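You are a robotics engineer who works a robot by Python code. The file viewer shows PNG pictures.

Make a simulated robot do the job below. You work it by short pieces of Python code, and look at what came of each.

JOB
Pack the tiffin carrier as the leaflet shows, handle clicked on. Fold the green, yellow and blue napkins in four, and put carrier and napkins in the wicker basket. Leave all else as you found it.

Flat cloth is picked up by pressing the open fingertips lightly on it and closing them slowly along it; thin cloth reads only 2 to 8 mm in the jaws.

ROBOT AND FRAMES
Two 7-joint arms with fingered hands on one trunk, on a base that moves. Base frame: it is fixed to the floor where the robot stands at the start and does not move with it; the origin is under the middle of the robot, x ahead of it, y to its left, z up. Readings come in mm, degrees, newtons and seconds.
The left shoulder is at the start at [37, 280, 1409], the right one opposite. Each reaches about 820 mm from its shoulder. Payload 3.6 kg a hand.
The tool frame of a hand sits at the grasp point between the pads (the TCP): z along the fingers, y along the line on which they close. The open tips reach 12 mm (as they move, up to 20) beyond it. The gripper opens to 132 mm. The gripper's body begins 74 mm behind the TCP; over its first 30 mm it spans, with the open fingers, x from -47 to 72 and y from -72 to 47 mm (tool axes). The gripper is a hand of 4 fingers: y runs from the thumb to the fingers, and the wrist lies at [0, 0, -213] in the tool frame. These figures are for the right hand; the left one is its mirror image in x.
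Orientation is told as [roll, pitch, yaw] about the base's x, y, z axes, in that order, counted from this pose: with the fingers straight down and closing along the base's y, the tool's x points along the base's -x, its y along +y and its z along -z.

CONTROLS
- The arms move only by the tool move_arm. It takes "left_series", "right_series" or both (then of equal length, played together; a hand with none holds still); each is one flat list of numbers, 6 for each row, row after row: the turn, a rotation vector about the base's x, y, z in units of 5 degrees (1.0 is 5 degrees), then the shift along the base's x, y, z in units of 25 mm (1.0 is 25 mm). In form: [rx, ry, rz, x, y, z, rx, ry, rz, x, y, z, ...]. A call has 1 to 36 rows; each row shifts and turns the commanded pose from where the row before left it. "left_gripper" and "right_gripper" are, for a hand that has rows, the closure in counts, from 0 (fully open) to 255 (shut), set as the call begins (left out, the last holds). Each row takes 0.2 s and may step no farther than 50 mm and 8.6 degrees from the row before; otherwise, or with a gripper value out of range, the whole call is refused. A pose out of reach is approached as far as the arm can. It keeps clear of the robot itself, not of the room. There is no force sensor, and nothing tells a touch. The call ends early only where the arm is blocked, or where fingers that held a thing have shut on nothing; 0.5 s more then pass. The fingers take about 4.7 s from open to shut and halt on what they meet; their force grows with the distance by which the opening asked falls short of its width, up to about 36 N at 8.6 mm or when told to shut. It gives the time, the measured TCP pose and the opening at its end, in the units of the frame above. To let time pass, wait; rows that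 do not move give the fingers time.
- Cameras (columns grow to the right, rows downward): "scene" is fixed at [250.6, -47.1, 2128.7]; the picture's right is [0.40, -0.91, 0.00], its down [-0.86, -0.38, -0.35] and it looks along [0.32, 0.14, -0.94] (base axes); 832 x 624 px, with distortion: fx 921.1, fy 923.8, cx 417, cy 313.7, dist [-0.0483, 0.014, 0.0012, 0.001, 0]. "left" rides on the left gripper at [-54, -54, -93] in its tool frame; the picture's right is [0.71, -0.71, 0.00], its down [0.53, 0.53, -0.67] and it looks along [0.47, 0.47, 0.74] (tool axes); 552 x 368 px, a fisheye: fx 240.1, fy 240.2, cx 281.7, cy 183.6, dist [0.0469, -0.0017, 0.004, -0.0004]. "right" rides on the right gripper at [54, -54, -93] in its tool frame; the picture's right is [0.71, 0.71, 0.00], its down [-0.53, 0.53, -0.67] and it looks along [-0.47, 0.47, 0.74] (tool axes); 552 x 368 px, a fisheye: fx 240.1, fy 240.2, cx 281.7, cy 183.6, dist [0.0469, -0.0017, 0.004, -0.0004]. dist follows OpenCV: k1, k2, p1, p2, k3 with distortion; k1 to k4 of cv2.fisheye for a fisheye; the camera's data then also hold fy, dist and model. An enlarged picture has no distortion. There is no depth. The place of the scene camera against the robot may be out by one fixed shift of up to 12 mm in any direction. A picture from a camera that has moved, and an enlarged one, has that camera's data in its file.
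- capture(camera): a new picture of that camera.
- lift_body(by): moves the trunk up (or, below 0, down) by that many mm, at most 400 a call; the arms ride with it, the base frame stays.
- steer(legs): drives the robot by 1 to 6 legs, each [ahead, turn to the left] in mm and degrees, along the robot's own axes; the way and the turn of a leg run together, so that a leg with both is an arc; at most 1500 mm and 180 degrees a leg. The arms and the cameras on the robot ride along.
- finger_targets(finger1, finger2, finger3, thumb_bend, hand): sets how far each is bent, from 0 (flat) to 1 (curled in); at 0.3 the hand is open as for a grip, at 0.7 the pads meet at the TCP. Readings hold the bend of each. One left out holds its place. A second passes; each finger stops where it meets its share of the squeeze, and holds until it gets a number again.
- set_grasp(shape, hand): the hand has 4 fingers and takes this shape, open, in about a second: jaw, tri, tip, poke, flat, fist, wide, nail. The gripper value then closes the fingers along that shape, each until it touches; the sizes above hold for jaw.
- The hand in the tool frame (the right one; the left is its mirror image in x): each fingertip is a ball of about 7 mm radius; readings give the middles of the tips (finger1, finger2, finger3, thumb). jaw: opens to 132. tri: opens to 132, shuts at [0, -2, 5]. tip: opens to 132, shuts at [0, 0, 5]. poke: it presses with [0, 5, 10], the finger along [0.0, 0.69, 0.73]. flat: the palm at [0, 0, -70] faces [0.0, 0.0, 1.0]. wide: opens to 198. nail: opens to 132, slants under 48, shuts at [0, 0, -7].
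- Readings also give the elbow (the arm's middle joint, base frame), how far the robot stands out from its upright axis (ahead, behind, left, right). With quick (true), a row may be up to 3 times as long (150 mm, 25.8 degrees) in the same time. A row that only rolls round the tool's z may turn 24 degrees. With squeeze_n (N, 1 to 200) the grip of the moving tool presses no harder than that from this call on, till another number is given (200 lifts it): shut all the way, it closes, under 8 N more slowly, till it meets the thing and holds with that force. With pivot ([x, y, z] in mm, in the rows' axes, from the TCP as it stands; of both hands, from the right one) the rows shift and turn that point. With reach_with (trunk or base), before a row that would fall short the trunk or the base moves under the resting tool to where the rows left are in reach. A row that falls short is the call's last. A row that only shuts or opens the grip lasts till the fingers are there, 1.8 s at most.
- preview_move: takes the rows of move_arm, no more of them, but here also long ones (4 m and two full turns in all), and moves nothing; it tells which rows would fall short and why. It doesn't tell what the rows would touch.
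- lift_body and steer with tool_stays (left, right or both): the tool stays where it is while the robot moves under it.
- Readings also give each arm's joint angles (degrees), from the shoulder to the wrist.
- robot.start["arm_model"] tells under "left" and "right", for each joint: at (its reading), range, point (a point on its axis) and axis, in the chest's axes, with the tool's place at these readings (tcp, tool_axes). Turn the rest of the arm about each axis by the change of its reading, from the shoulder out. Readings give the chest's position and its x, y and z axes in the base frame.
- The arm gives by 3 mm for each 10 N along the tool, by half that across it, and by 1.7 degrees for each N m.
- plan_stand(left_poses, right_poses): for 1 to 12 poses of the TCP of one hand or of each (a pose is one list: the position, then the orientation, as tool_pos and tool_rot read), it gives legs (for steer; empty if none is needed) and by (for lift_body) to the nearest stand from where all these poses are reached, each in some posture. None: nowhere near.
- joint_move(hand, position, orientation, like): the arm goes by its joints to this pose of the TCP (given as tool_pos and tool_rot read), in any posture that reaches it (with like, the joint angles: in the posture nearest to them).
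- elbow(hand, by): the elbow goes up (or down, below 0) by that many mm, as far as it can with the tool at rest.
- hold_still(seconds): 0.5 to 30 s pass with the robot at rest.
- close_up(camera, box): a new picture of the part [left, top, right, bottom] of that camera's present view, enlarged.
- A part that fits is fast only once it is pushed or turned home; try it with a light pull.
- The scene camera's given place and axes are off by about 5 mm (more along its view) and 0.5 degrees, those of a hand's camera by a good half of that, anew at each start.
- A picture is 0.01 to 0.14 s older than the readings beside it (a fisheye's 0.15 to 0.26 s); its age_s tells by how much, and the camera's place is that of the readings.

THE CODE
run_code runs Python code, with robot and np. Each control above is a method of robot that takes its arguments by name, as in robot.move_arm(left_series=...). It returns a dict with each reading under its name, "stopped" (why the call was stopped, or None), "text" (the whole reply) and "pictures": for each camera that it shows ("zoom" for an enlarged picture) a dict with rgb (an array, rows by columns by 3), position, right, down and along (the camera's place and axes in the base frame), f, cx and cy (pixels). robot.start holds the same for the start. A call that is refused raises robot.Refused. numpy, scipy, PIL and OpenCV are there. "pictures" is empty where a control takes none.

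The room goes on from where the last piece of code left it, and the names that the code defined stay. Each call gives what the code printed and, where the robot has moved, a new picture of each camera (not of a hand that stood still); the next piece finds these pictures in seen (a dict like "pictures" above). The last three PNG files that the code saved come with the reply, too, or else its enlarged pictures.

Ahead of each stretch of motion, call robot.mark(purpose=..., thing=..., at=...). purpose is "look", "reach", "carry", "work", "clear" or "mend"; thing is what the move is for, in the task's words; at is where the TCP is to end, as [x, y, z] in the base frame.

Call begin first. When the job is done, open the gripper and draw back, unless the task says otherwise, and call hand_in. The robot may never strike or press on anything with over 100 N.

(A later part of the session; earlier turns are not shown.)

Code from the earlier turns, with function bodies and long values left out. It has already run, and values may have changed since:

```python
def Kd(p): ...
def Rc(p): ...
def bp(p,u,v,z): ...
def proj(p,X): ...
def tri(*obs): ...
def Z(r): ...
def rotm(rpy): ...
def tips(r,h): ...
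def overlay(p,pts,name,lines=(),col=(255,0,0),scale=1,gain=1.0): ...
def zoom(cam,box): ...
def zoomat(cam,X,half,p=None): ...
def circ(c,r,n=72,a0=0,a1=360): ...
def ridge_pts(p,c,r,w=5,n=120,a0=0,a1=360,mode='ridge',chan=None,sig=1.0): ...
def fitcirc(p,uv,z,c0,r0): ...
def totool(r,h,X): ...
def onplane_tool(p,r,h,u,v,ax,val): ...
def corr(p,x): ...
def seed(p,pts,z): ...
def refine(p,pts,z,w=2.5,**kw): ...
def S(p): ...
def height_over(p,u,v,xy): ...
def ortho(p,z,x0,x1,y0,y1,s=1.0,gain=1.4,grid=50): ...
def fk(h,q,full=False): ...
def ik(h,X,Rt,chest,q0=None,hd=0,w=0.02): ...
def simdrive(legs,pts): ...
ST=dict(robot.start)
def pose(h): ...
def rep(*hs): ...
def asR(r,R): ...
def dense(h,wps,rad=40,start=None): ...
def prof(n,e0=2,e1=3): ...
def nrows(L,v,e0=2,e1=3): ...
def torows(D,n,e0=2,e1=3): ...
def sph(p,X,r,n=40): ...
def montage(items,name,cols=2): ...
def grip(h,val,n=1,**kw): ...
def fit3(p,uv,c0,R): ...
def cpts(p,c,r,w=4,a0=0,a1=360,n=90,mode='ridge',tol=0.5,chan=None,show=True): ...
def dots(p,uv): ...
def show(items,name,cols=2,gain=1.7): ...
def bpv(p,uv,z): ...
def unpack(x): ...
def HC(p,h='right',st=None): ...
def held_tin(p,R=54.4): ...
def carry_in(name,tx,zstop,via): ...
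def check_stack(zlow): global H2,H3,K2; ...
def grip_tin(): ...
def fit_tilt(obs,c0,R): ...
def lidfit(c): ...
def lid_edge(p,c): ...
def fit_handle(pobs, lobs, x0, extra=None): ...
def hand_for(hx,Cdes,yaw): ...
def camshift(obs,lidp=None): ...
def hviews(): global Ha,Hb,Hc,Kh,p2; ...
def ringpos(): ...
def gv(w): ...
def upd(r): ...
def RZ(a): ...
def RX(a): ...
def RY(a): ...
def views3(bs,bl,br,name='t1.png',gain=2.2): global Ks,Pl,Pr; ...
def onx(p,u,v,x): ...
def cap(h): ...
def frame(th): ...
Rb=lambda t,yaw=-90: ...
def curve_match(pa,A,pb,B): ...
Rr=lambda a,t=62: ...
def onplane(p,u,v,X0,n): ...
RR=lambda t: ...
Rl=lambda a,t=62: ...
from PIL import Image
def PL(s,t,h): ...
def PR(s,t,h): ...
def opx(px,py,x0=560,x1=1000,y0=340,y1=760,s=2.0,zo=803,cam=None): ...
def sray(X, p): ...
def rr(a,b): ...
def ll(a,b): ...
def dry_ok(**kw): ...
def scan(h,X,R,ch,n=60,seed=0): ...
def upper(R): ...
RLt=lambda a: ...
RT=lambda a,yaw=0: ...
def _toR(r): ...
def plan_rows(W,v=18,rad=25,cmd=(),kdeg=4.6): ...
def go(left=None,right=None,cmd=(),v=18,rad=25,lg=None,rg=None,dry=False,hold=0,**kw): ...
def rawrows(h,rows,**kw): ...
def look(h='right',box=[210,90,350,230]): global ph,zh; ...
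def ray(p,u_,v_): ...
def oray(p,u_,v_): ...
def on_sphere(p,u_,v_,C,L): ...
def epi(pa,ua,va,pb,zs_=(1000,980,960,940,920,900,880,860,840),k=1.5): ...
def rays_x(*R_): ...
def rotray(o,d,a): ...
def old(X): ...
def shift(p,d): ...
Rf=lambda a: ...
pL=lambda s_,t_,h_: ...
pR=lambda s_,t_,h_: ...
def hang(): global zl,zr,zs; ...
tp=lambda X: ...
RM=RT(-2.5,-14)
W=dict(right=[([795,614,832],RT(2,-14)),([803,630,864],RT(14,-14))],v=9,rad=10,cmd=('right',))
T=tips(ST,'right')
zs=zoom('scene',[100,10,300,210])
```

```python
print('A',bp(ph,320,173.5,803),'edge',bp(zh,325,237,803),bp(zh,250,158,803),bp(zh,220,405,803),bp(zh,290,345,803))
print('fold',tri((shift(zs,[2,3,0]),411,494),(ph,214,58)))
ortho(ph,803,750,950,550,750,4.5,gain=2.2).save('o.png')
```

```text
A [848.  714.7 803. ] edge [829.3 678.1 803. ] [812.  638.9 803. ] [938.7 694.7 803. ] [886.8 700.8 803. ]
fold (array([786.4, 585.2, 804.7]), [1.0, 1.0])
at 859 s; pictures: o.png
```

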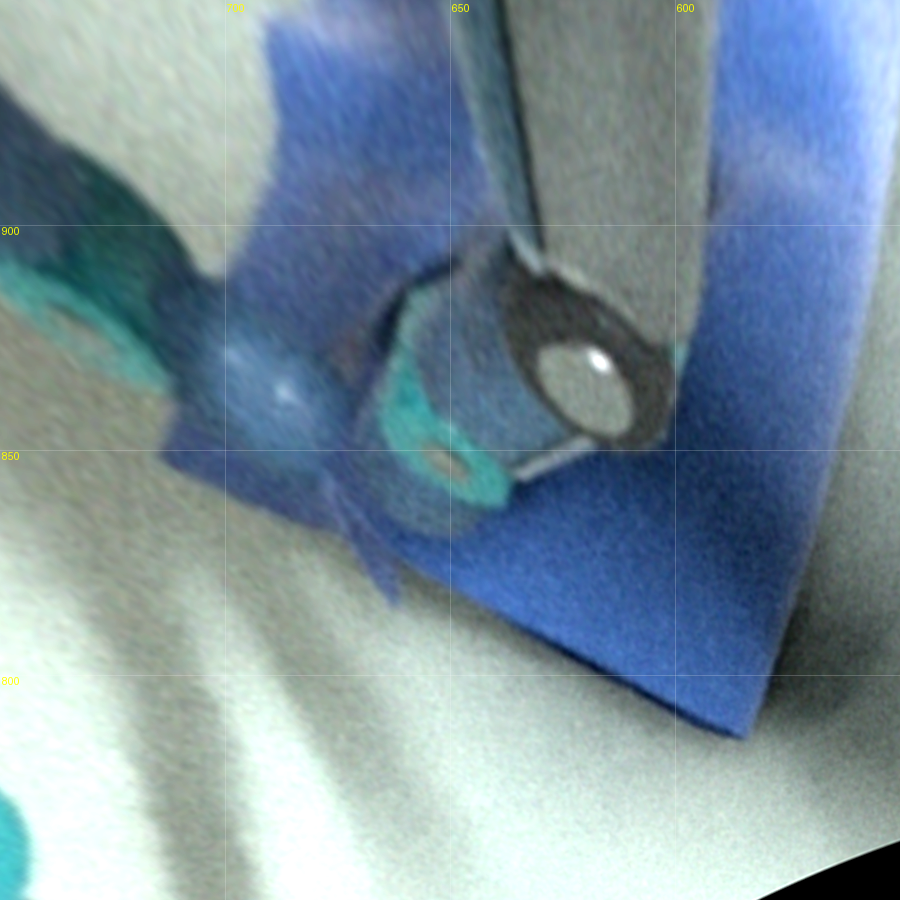

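```python
robot.mark(purpose='mend',thing='blue napkin',at=[825,668,836])
W=dict(right=[([816,653,854],RT(20,-19)),([826,670,836],RT(24,-24))],v=9,rad=10)
if dry_ok(**W):
    go(**W)
    upd(robot.finger_targets(finger2=0.50,thumb_bend=0.66,hand='right'))
rep('right')
look('right',[180,70,380,270])
ortho(ph,803,750,950,550,750,4.5,gain=2.2).save('o.png')
```

```text
every row is in reach
right fingertips at the last pose, as now bent (base frame): [[738.0, 705.0, 844.0], [829.0, 677.0, 834.0], [911.0, 628.0, 843.0], [825.0, 667.0, 828.0]] 10

right [826.0, 669.9, 835.3] [24.0, 0.1, -23.9] w 82.3 fingers q [75.8, 0.5, -53.5, 56.7, 60.7, -73.1, -3.3] elb [636.9, 346.0, 1011.0]
t 862.5 base [304.6, 533.3, -0.1] chest [315.0, 533.1, 1097.0]
at 862 s; pictures: scene, right, h.png, hz.png, o.png
```

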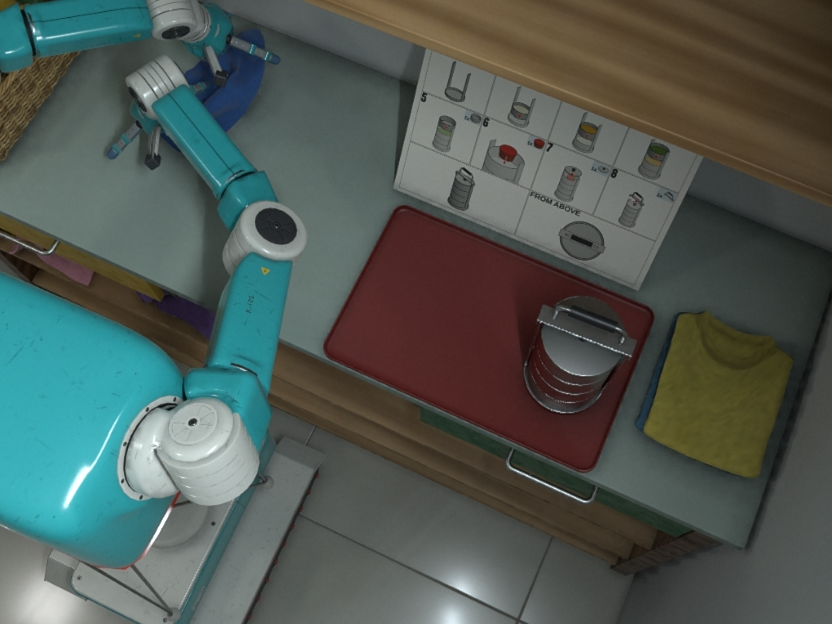

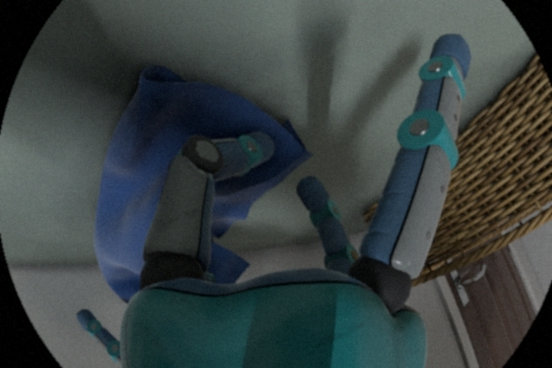

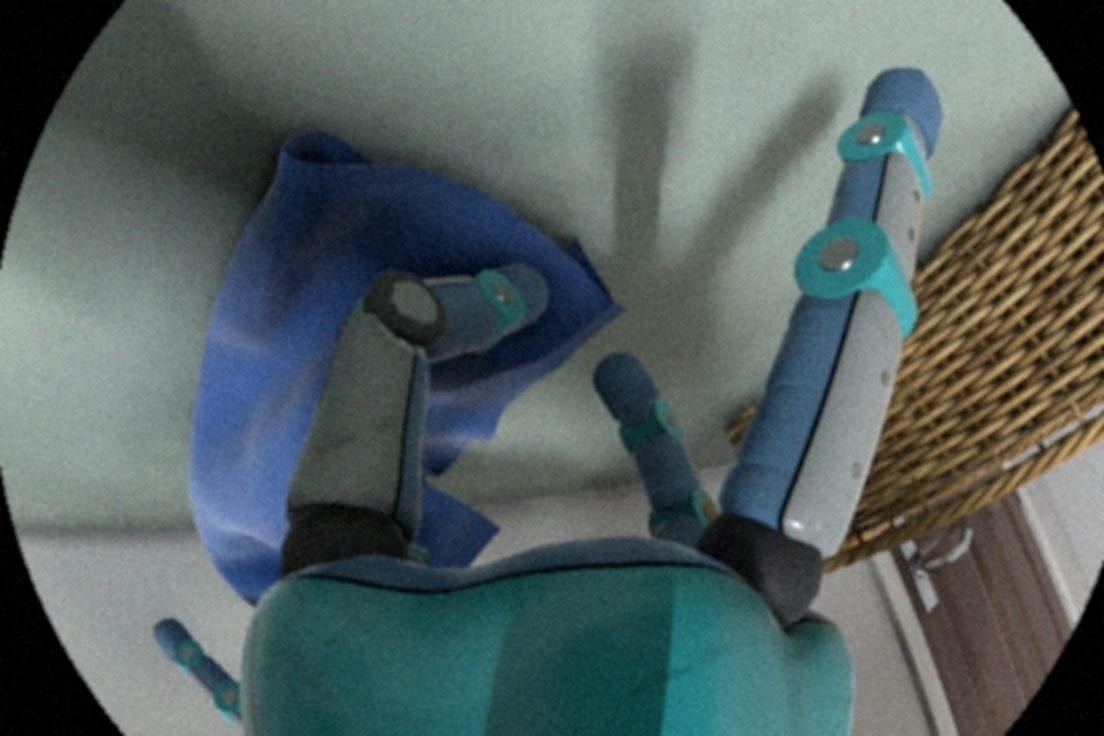

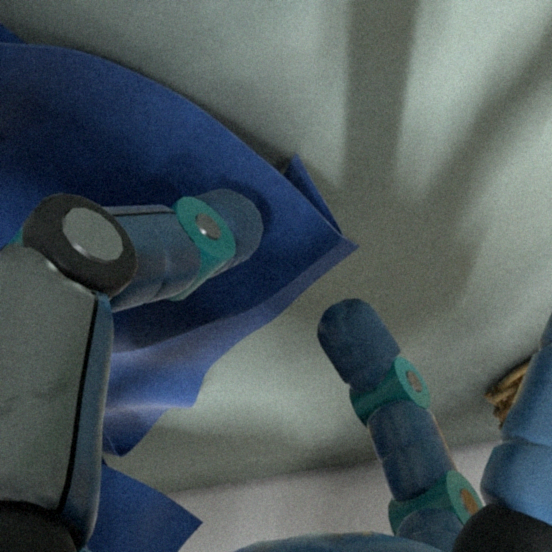

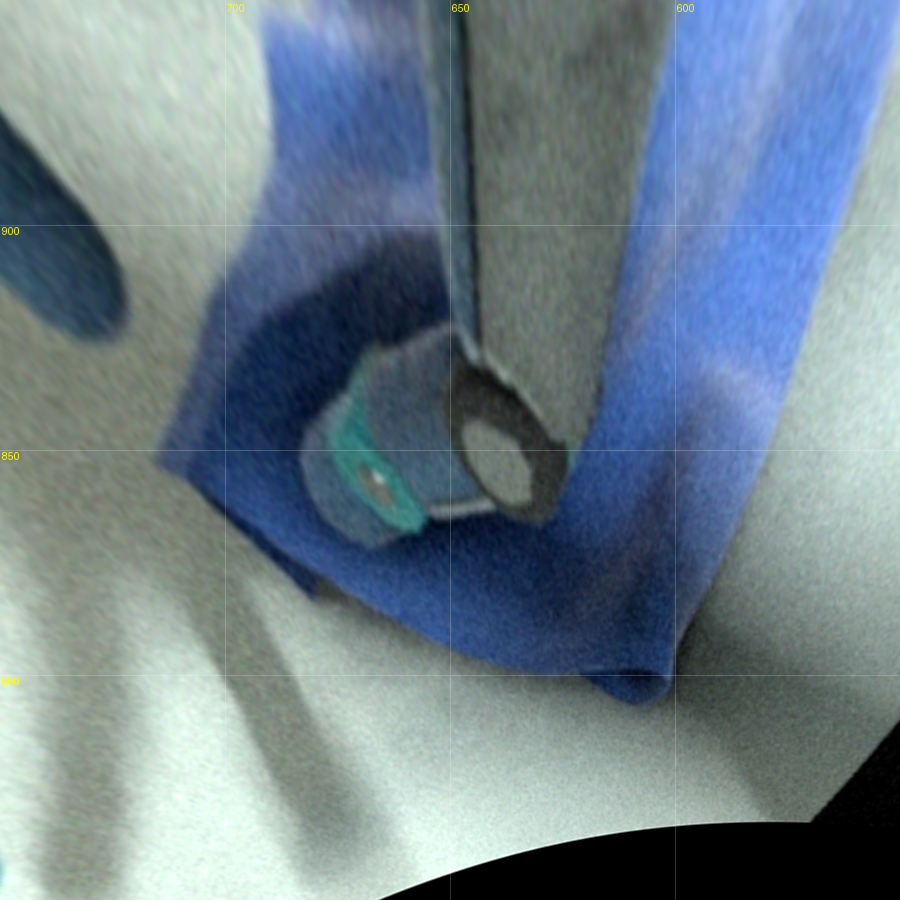

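```python
robot.mark(purpose='clear',thing='blue napkin',at=[730,440,900])
W=dict(right=[([818,664,858],RT(24,-24)),([775,570,885],RT(18,-30)),([735,440,905],RT(8,-40))],v=24,rad=25,rg=gv(50))
if dry_ok(**W): go(**W)
rep('right')
zs=zoom('scene',[100,10,300,210]);Image.fromarray(np.clip(zs['rgb']*1.9,0,255).astype('uint8')).save('sz.png')
pl=cap('left');Image.fromarray(np.clip(pl['rgb']*1.8,0,255).astype('uint8')).resize((1104,736)).save('h.png')
ortho(shift(zs,[4,3,0]),804,740,1000,510,750,3.4,gain=2.2).save('o.png')
```

```text
every row is in reach
right fingertips at the last pose, as now bent (base frame): [[662.0, 500.0, 914.0], [755.0, 464.0, 904.0], [807.0, 378.0, 914.0], [727.0, 431.0, 897.0]] 14

right [735.3, 439.8, 904.9] [8.0, 0.0, -40.2] w 49.2 tip q [71.1, 37.6, -53.4, 109.0, 76.8, -98.8, 29.8] elb [640.1, 147.1, 1044.0]
t 865.6 base [304.6, 533.3, -0.1] chest [314.7, 532.9, 1097.7]
at 866 s; pictures: scene, right, sz.png, h.png, o.png
```

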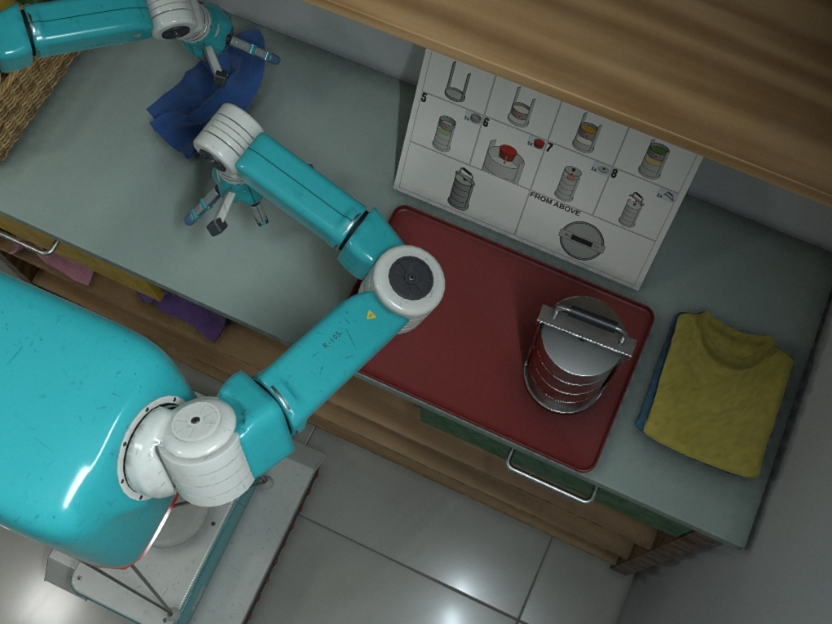

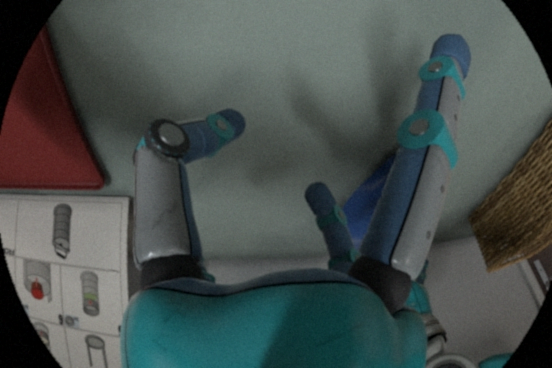

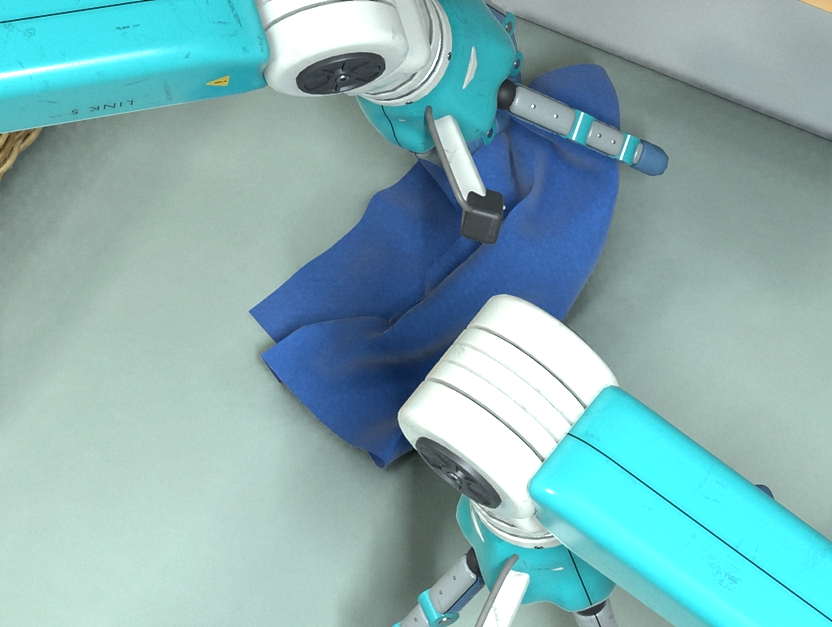

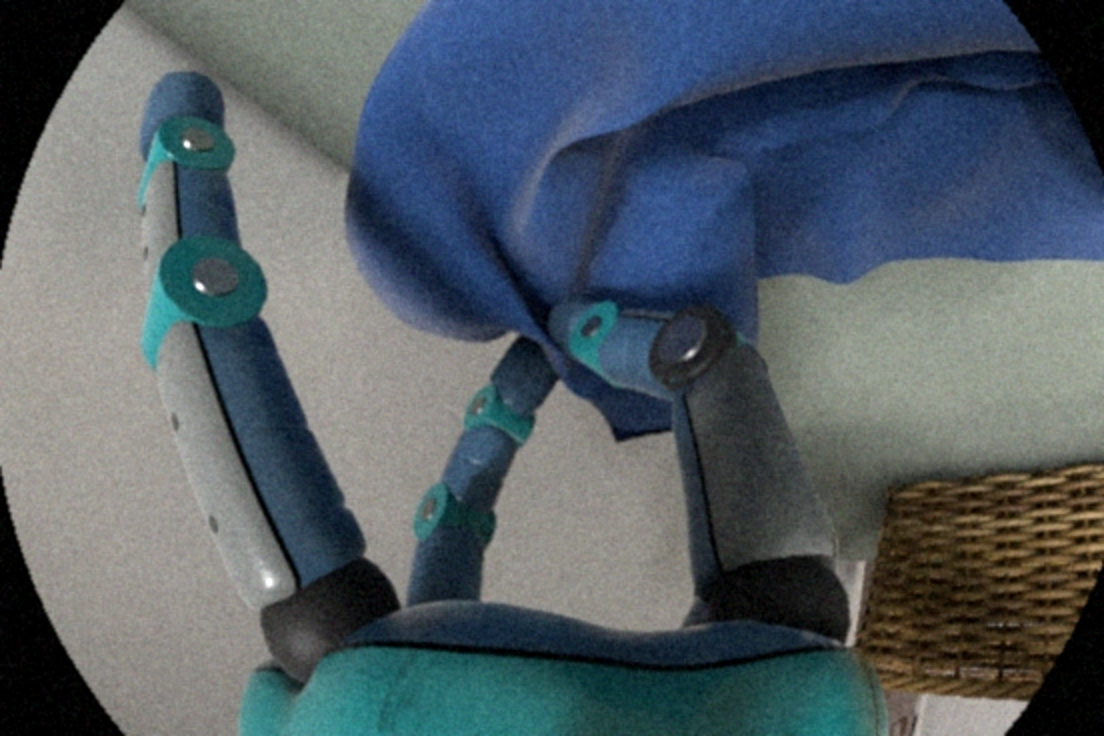

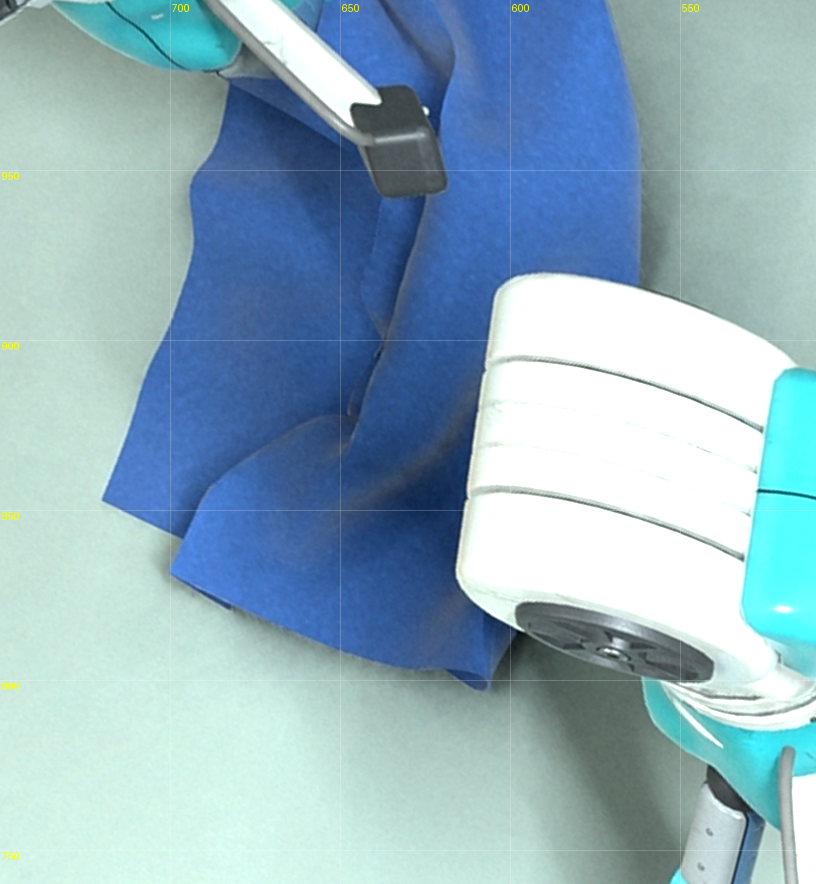

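```python
robot.mark(purpose='carry',thing='blue napkin',at=[712,660,1170])
W=dict(left=[([930,635,965],Rb(18,-92)),([860,650,1045],Rb(10,-90)),([770,655,1080],Rb(8,-80)),([715,655,1110],Rb(6,-70)),([712,655,1160],Rb(6,-66))],v=18,rad=30,hold=2)
if dry_ok(**W): go(**W)
rep('left');T=tips(ST,'left');print(ST['left_bend'],np.linalg.norm(T[1]-T[3]))
zs=zoom('scene',[10,10,210,210]);Image.fromarray(np.clip(zs['rgb']*1.9,0,255).astype('uint8')).save('sz.png')
pl=cap('left');Image.fromarray(np.clip(pl['rgb']*1.6,0,255).astype('uint8')).resize((1104,736)).save('h.png')
pr=cap('right');Image.fromarray(np.clip(pr['rgb']*1.6,0,255).astype('uint8')).resize((1104,736)).save('r.png')
```

```text
every row is in reach
left fingertips at the last pose, as now bent (base frame): [[750.0, 567.0, 1173.0], [720.0, 658.0, 1156.0], [673.0, 743.0, 1165.0], [707.0, 652.0, 1155.0]] 28

left [712.5, 655.0, 1160.1] [5.3, -2.4, -66.1] w 82.3 fingers q [130.2, 54.3, -87.5, 96.1, -54.6, 92.2, -88.1] elb [562.7, 913.0, 1332.0]
t 871.3 base [304.6, 533.3, -0.1] chest [314.7, 533.1, 1097.4]
[0.06, 0.7, 0.05, 0.69] 13.618369946509725
at 872 s; pictures: scene, left, sz.png, h.png, r.png
```

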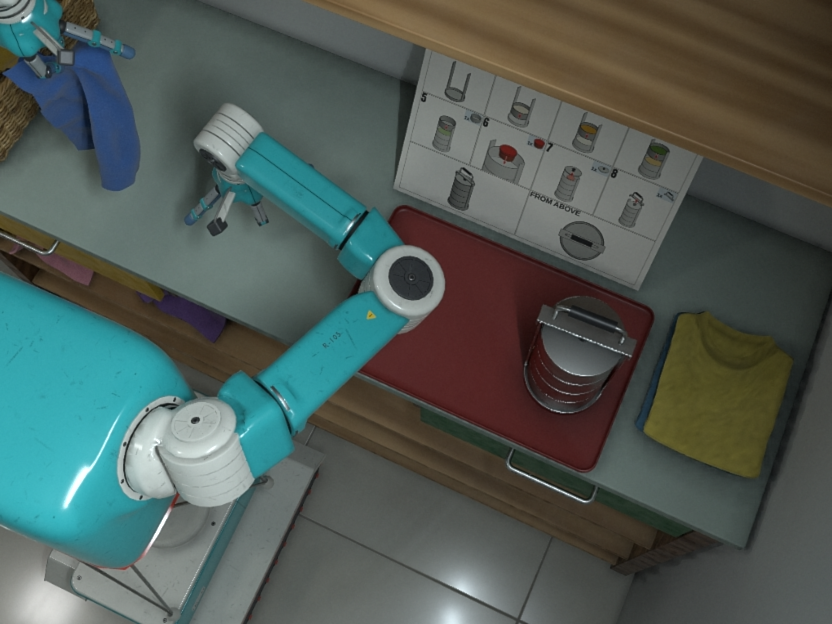

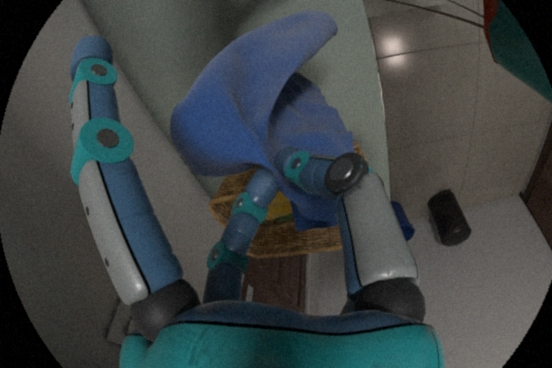

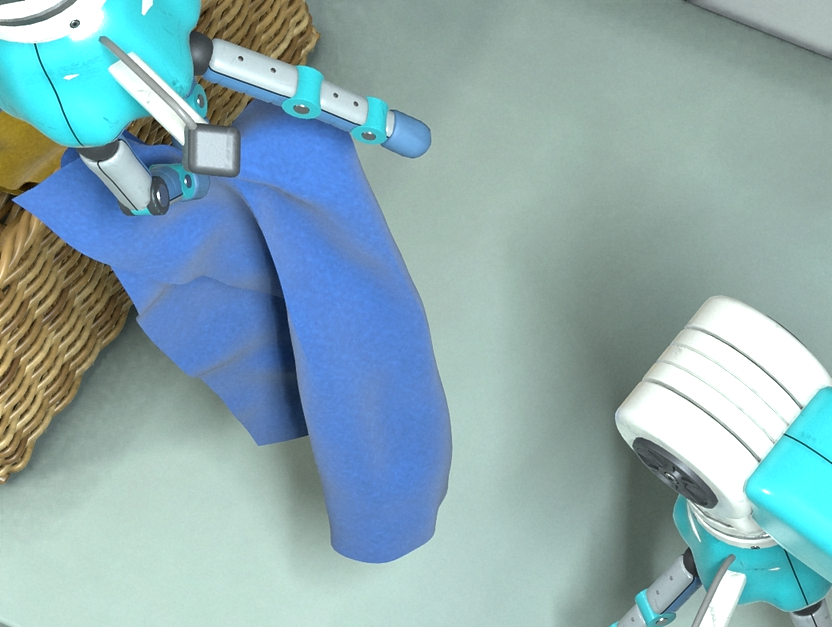

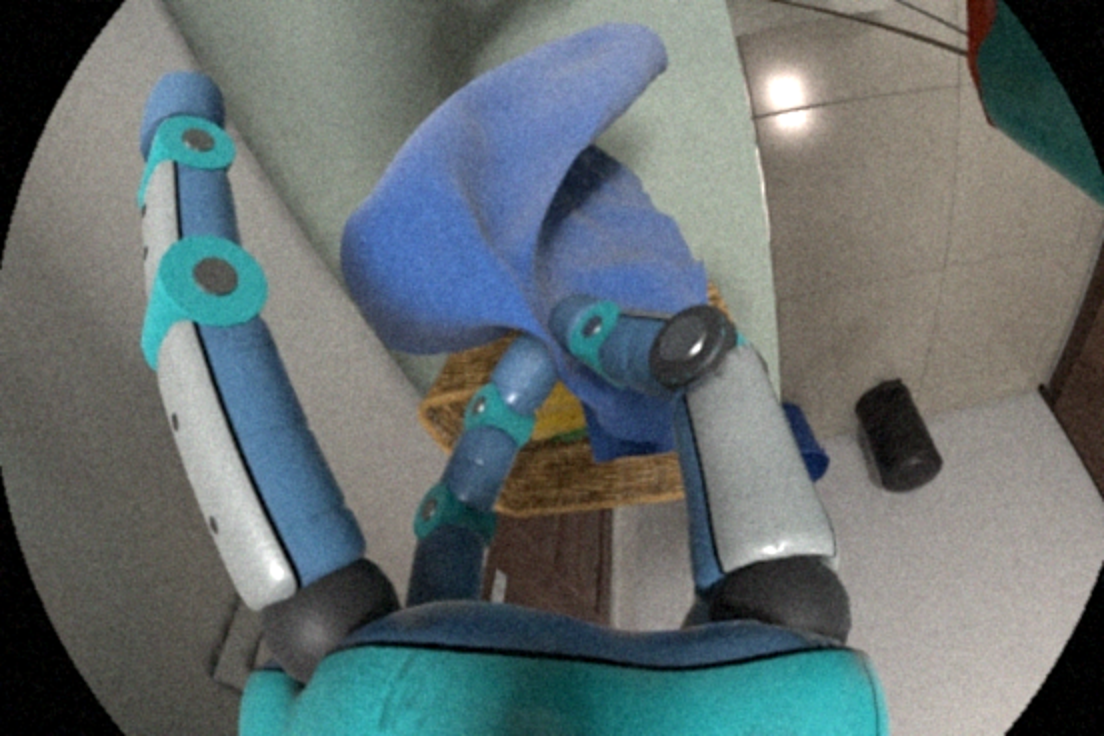

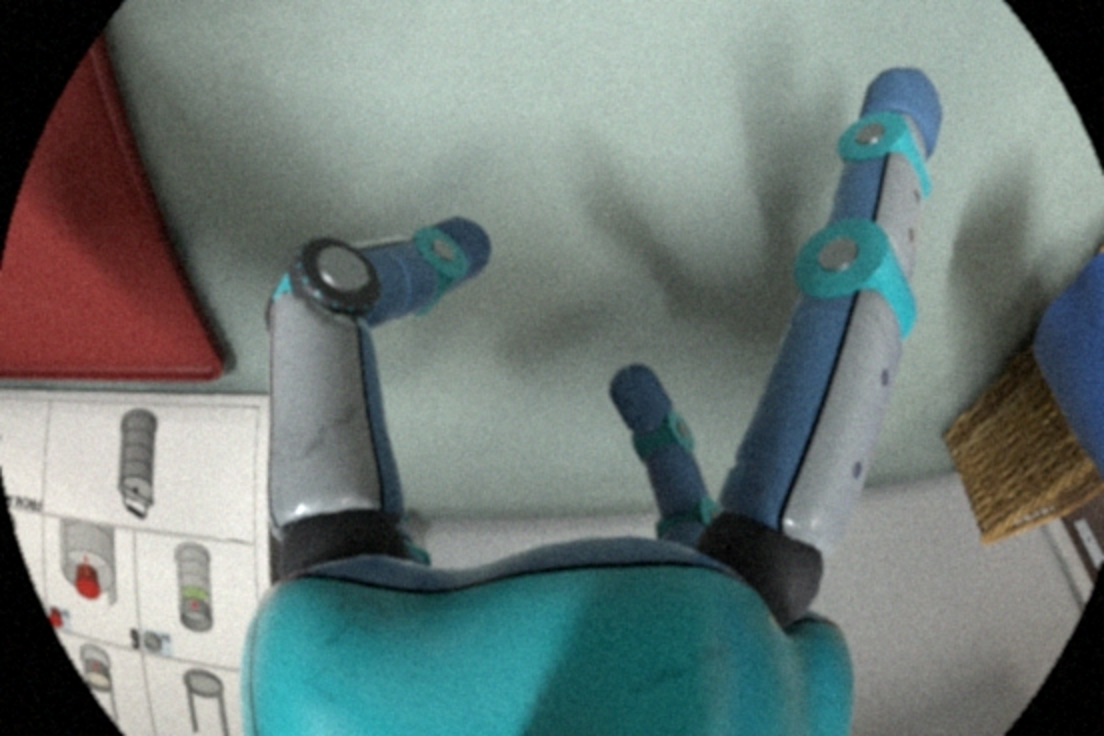

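```python
for sg in (14,-14):
    R_=Rr(-4,70)@RZ(sg);print(sg,[(R_@np.array(t)).round(0) for t in ST['right_fingertips']],R_@np.array([54,-54,-93]))
```

```text
14 [array([24., 21., 89.]), array([31.,  0., -9.]), array([-26., -38., -83.]), array([-31.,  11.,   5.])] [-43.8 -62.1  93.3]
-14 [array([-21.,  24.,  89.]), array([31.,  5.,  5.]), array([ 20., -41., -83.]), array([-31.,   5., -10.])] [-70.5 -69.2  68.8]
at 872 s; pictures: none, as the robot has not moved
```

```python
RA=Rr(-4,70)@RZ(-14)
robot.mark(purpose='mend',thing='blue napkin',at=[686,470,965])
W=dict(left=[([708,630,1175],Rb(3,15)),([705,600,1185],[0,0,95])],right=[([712,440,935],Rr(20,38)),([686,465,965],RA)],v=24,rad=30,rg=gv(24),hold=3)
if dry_ok(**W): go(**W)
rep('left','right')
zs=zoom('scene',[30,30,250,250]);Image.fromarray(np.clip(zs['rgb']*1.9,0,255).astype('uint8')).save('sz.png')
pr=cap('right');Image.fromarray(np.clip(pr['rgb']*1.8,0,255).astype('uint8')).resize((1104,736)).save('r.png')
```

```text
every row is in reach
left fingertips at the last pose, as now bent (base frame): [[696.0, 696.0, 1193.0], [697.0, 600.0, 1179.0], [713.0, 505.0, 1193.0], [711.0, 601.0, 1179.0]]
right fingertips at the last pose, as now bent (base frame): [[664.0, 489.0, 1054.0], [717.0, 470.0, 970.0], [706.0, 423.0, 881.0], [654.0, 470.0, 955.0]] 36

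left [705.1, 600.6, 1183.2] [0.1, -0.2, 95.1] w 82.3 fingers q [150.8, 39.5, -116.9, 82.2, -28.1, 85.5, 57.2] elb [516.2, 819.9, 1395.9]
right [684.7, 464.7, 964.6] [33.0, 65.9, -58.0] w 22.8 tip q [30.6, 40.4, -21.4, 124.0, 93.4, -60.2, 45.3] elb [505.9, 73.1, 899.9]
t 879.4 base [304.6, 533.3, -0.1] chest [314.5, 533.0, 1097.8]
at 880 s; pictures: scene, right, left, sz.png, r.png
```

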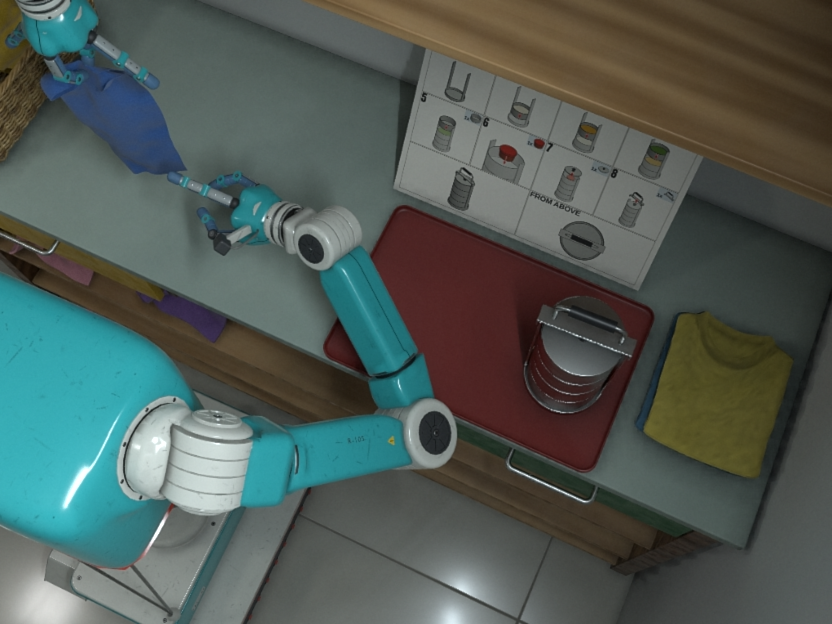

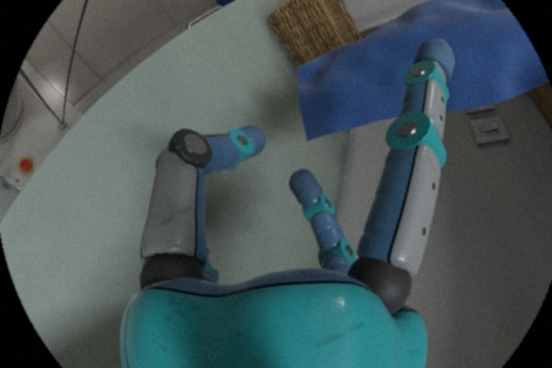

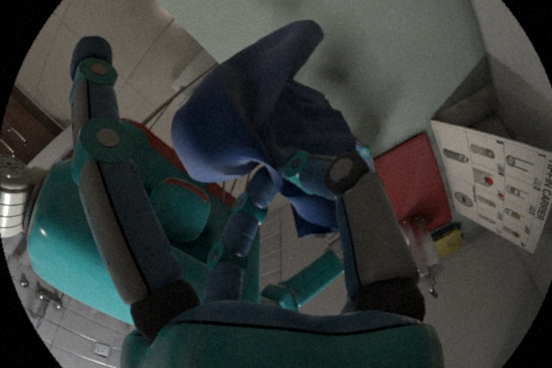

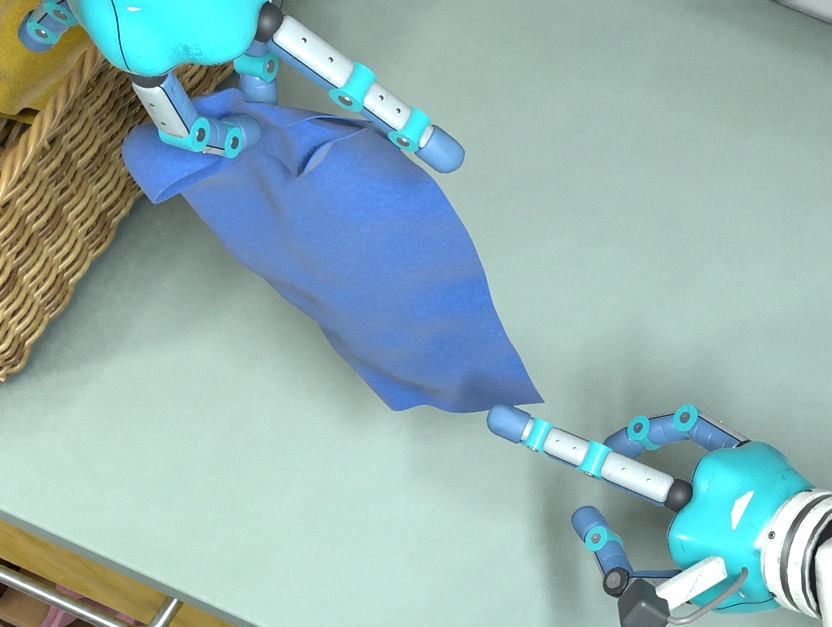

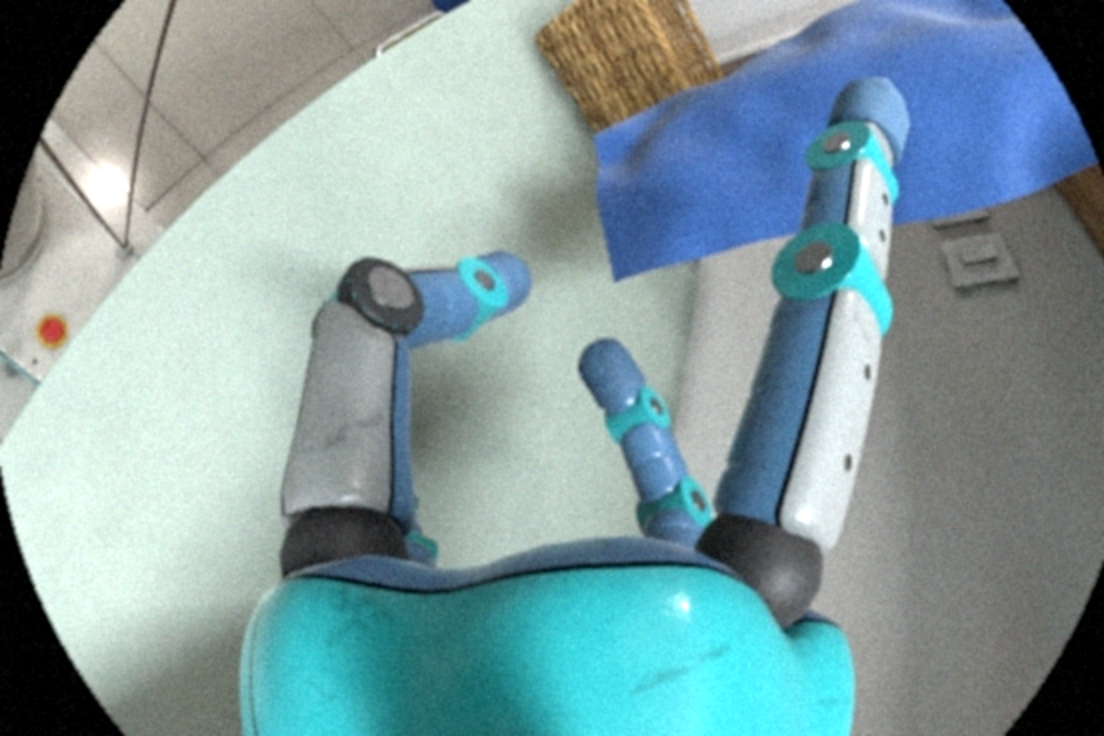

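```python
zr=zoom('right',[250,40,410,200]);Image.fromarray(np.clip(zr['rgb']*1.9,0,255).astype('uint8')).resize((828,828)).save('rz.png')
zs_=shift(zs,[2,3,0])
Ac,e=tri((zs_,544,402),(pr,613/2,280/2));print(Ac,e)
print(tri((zs_,398,410),(pr,595/2,135/2)))
def edge_pts(p,uv0,uv1,ps,uvs):
    o,d=oray(p,*uv0);_,d2=oray(p,*uv1);n=np.cross(d,d2);out=[]
    for uv in uvs:
        os_,ds=oray(ps,*uv);out.append((os_+ds*((o-os_)@n)/(ds@n)).round(1))
    return out
print('hem',edge_pts(pr,(613/2,280/2),(790/2,236/2),zs_,[(525,368),(505,332),(492,298)]))
print('bottom',edge_pts(pr,(613/2,280/2),(598/2,180/2),zs_,[(520,404),(490,409),(460,412)]))
print(tips(ST,'right'),proj(zs_,tips(ST,'right')))
```

```text
[721.  532.1 942.2] [0.9, 0.9]
(array([687.1, 601.6, 936.8]), [1.7, 1.7])
hem [array([ 706.4,  514.7, 1013.4]), array([736.9, 554.2, 973.4]), array([ 700.9,  507.5, 1091.1])]
bottom [array([716.4, 543.3, 940.3]), array([707.8, 556.5, 939.6]), array([700.5, 570.7, 938. ])]
[[ 664.5  491.9 1048. ]
 [ 703.   470.2  966.5]
 [ 704.3  430.   883.7]
 [ 666.9  469.1  958.5]] [[506.5 419.4]
 [621.6 451.6]
 [721.5 550.6]
 [592.8 518.4]]
at 880 s; pictures: rz.png
```

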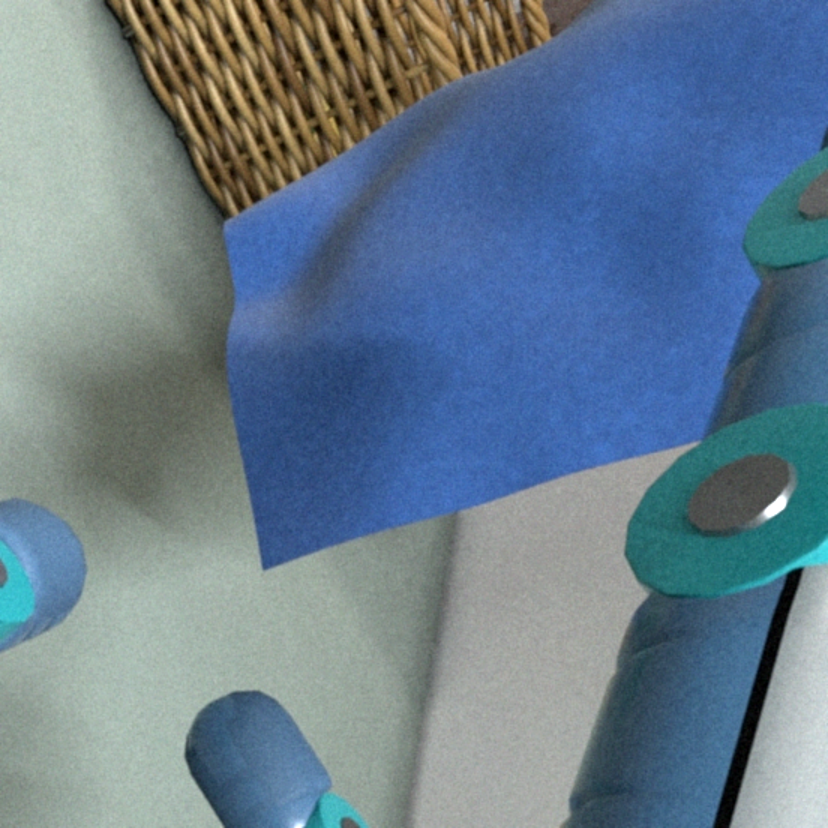

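```python
RA=Rr(20,72)@RZ(-18)
Cc=Ac+14*np.array([np.cos(np.radians(118)),np.sin(np.radians(118)),0])+np.array([-1,1,14]);Xg=Cc-RA[:,2]*5;Xp=Xg-RA[:,2]*40;print(Xg,Xp)
robot.mark(purpose='mend',thing='blue napkin',at=[float(x) for x in Xg])
W=dict(right=[(Xp,RA)],v=14,rg=gv(28),hold=1)
if dry_ok(**W): go(**W)
rep('right')
zs=zoom('scene',[110,110,250,230]);Image.fromarray(np.clip(zs['rgb']*1.9,0,255).astype('uint8')).save('sz.png')
zr=zoom('right',[220,60,400,240]);Image.fromarray(np.clip(zr['rgb']*1.9,0,255).astype('uint8')).resize((828,828)).save('rz.png')
print(proj(zr,Ac)*1.5,proj(shift(zs,[2,3,0]),Ac))
```

```text
[715.  541.  957.7] [728.  505.2 970.1]
every row is in reach
right fingertips at the last pose, as now bent (base frame): [[694.0, 517.0, 1052.0], [742.0, 517.0, 974.0], [765.0, 486.0, 890.0], [711.0, 502.0, 962.0]] 12

right [728.7, 504.9, 969.4] [44.0, 64.6, -23.7] w 26.9 tip q [47.2, 28.4, -25.7, 93.1, 111.7, -78.6, 15.0] elb [585.0, 150.2, 924.9]
t 882.0 base [304.6, 533.3, -0.1] chest [314.7, 533.1, 1097.8]
[[181.2 453.6]] [[452.1 317.5]]
at 882 s; pictures: scene, right, sz.png, rz.png
```

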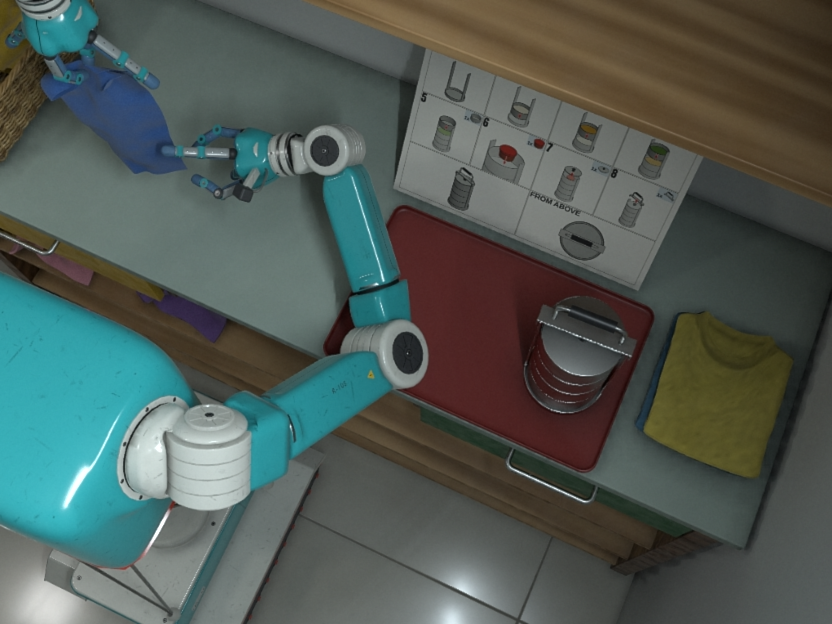

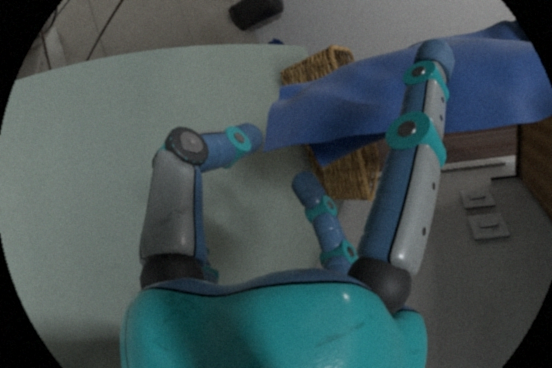

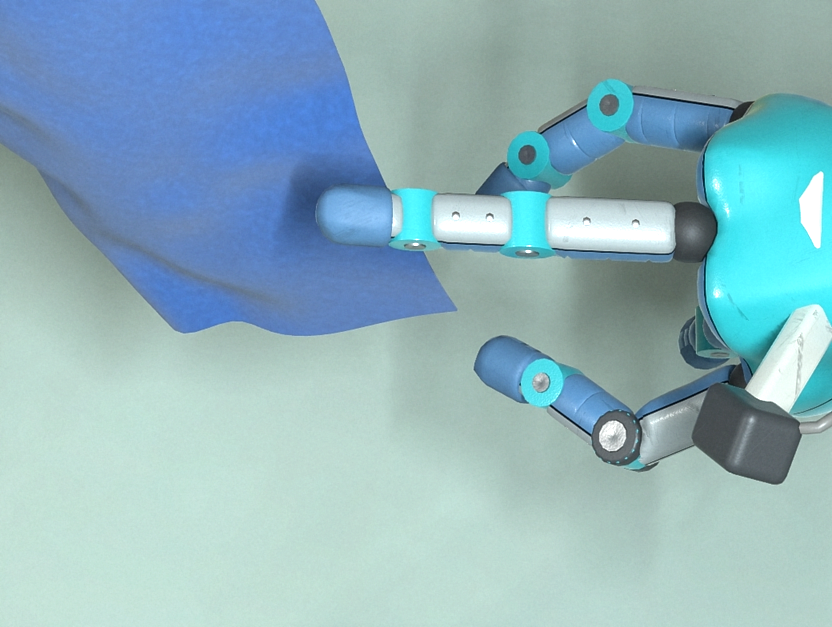

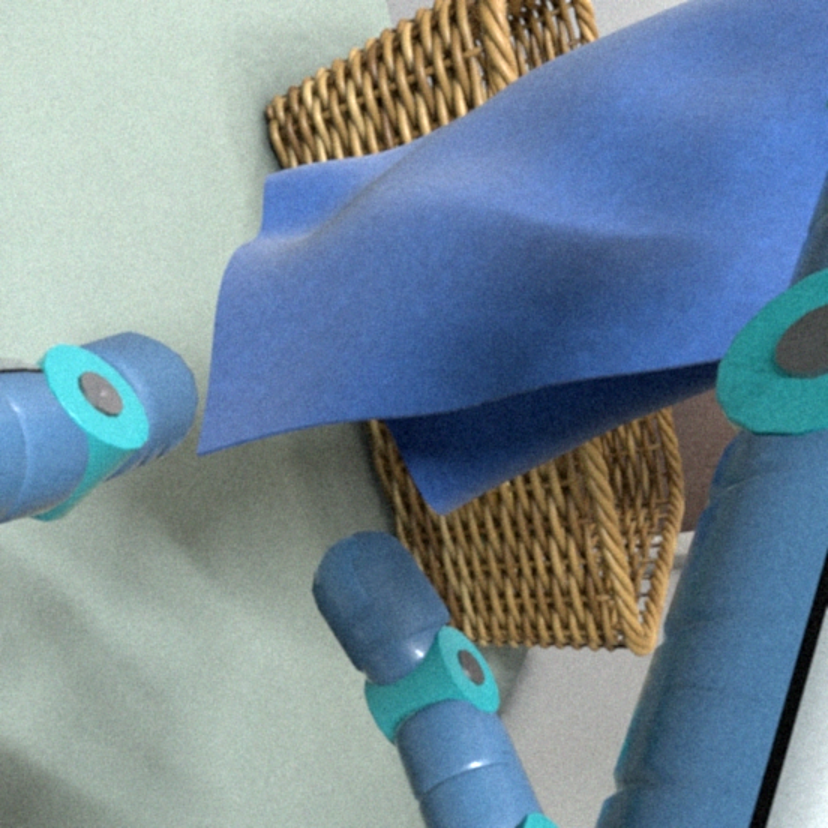

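```python
zs_=shift(zs,[2,3,0])
Ac,e=tri((zs_,457,310),(zr,197/1.5,455/1.5));print(Ac,e)
print('hem',edge_pts(zr,(197/1.5,455/1.5),(450/1.5,412/1.5),zs_,[(440,280),(425,250)]))
print('bottom',edge_pts(zr,(197/1.5,455/1.5),(218/1.5,290/1.5),zs_,[(420,314),(380,324)]))
Cc=Ac+14*np.array([np.cos(np.radians(118)),np.sin(np.radians(118)),0])+np.array([0,1,14]);Xg=Cc-RA[:,2]*5
go(right=[(Xg,RA)],v=9,hold=1)
rep('right')
zs=zoom('scene',[110,110,250,230]);Image.fromarray(np.clip(zs['rgb']*1.9,0,255).astype('uint8')).save('sz.png')
zr=zoom('right',[200,70,380,250]);Image.fromarray(np.clip(zr['rgb']*1.9,0,255).astype('uint8')).resize((828,828)).save('rz.png')
print(proj(zr,Ac)*1.5,proj(shift(zs,[2,3,0]),Ac))
```

```text
[721.5 529.7 946.7] [0.4, 0.4]
hem [array([722.3, 531.4, 961.7]), array([723.4, 532.9, 975.4])]
bottom [array([718.2, 540.8, 942.4]), array([711.1, 549.8, 941.9])]
right [717.3, 538.6, 962.9] [43.8, 64.7, -23.4] w 26.9 tip q [47.7, 25.0, -28.5, 93.9, 108.6, -75.7, 16.6] elb [587.0, 169.0, 919.1]
t 883.7 base [304.6, 533.3, -0.1] chest [314.6, 533.1, 1097.8]
[[245.5 578.5]] [[456.5 311.2]]
at 884 s; pictures: scene, right, sz.png, rz.png
```

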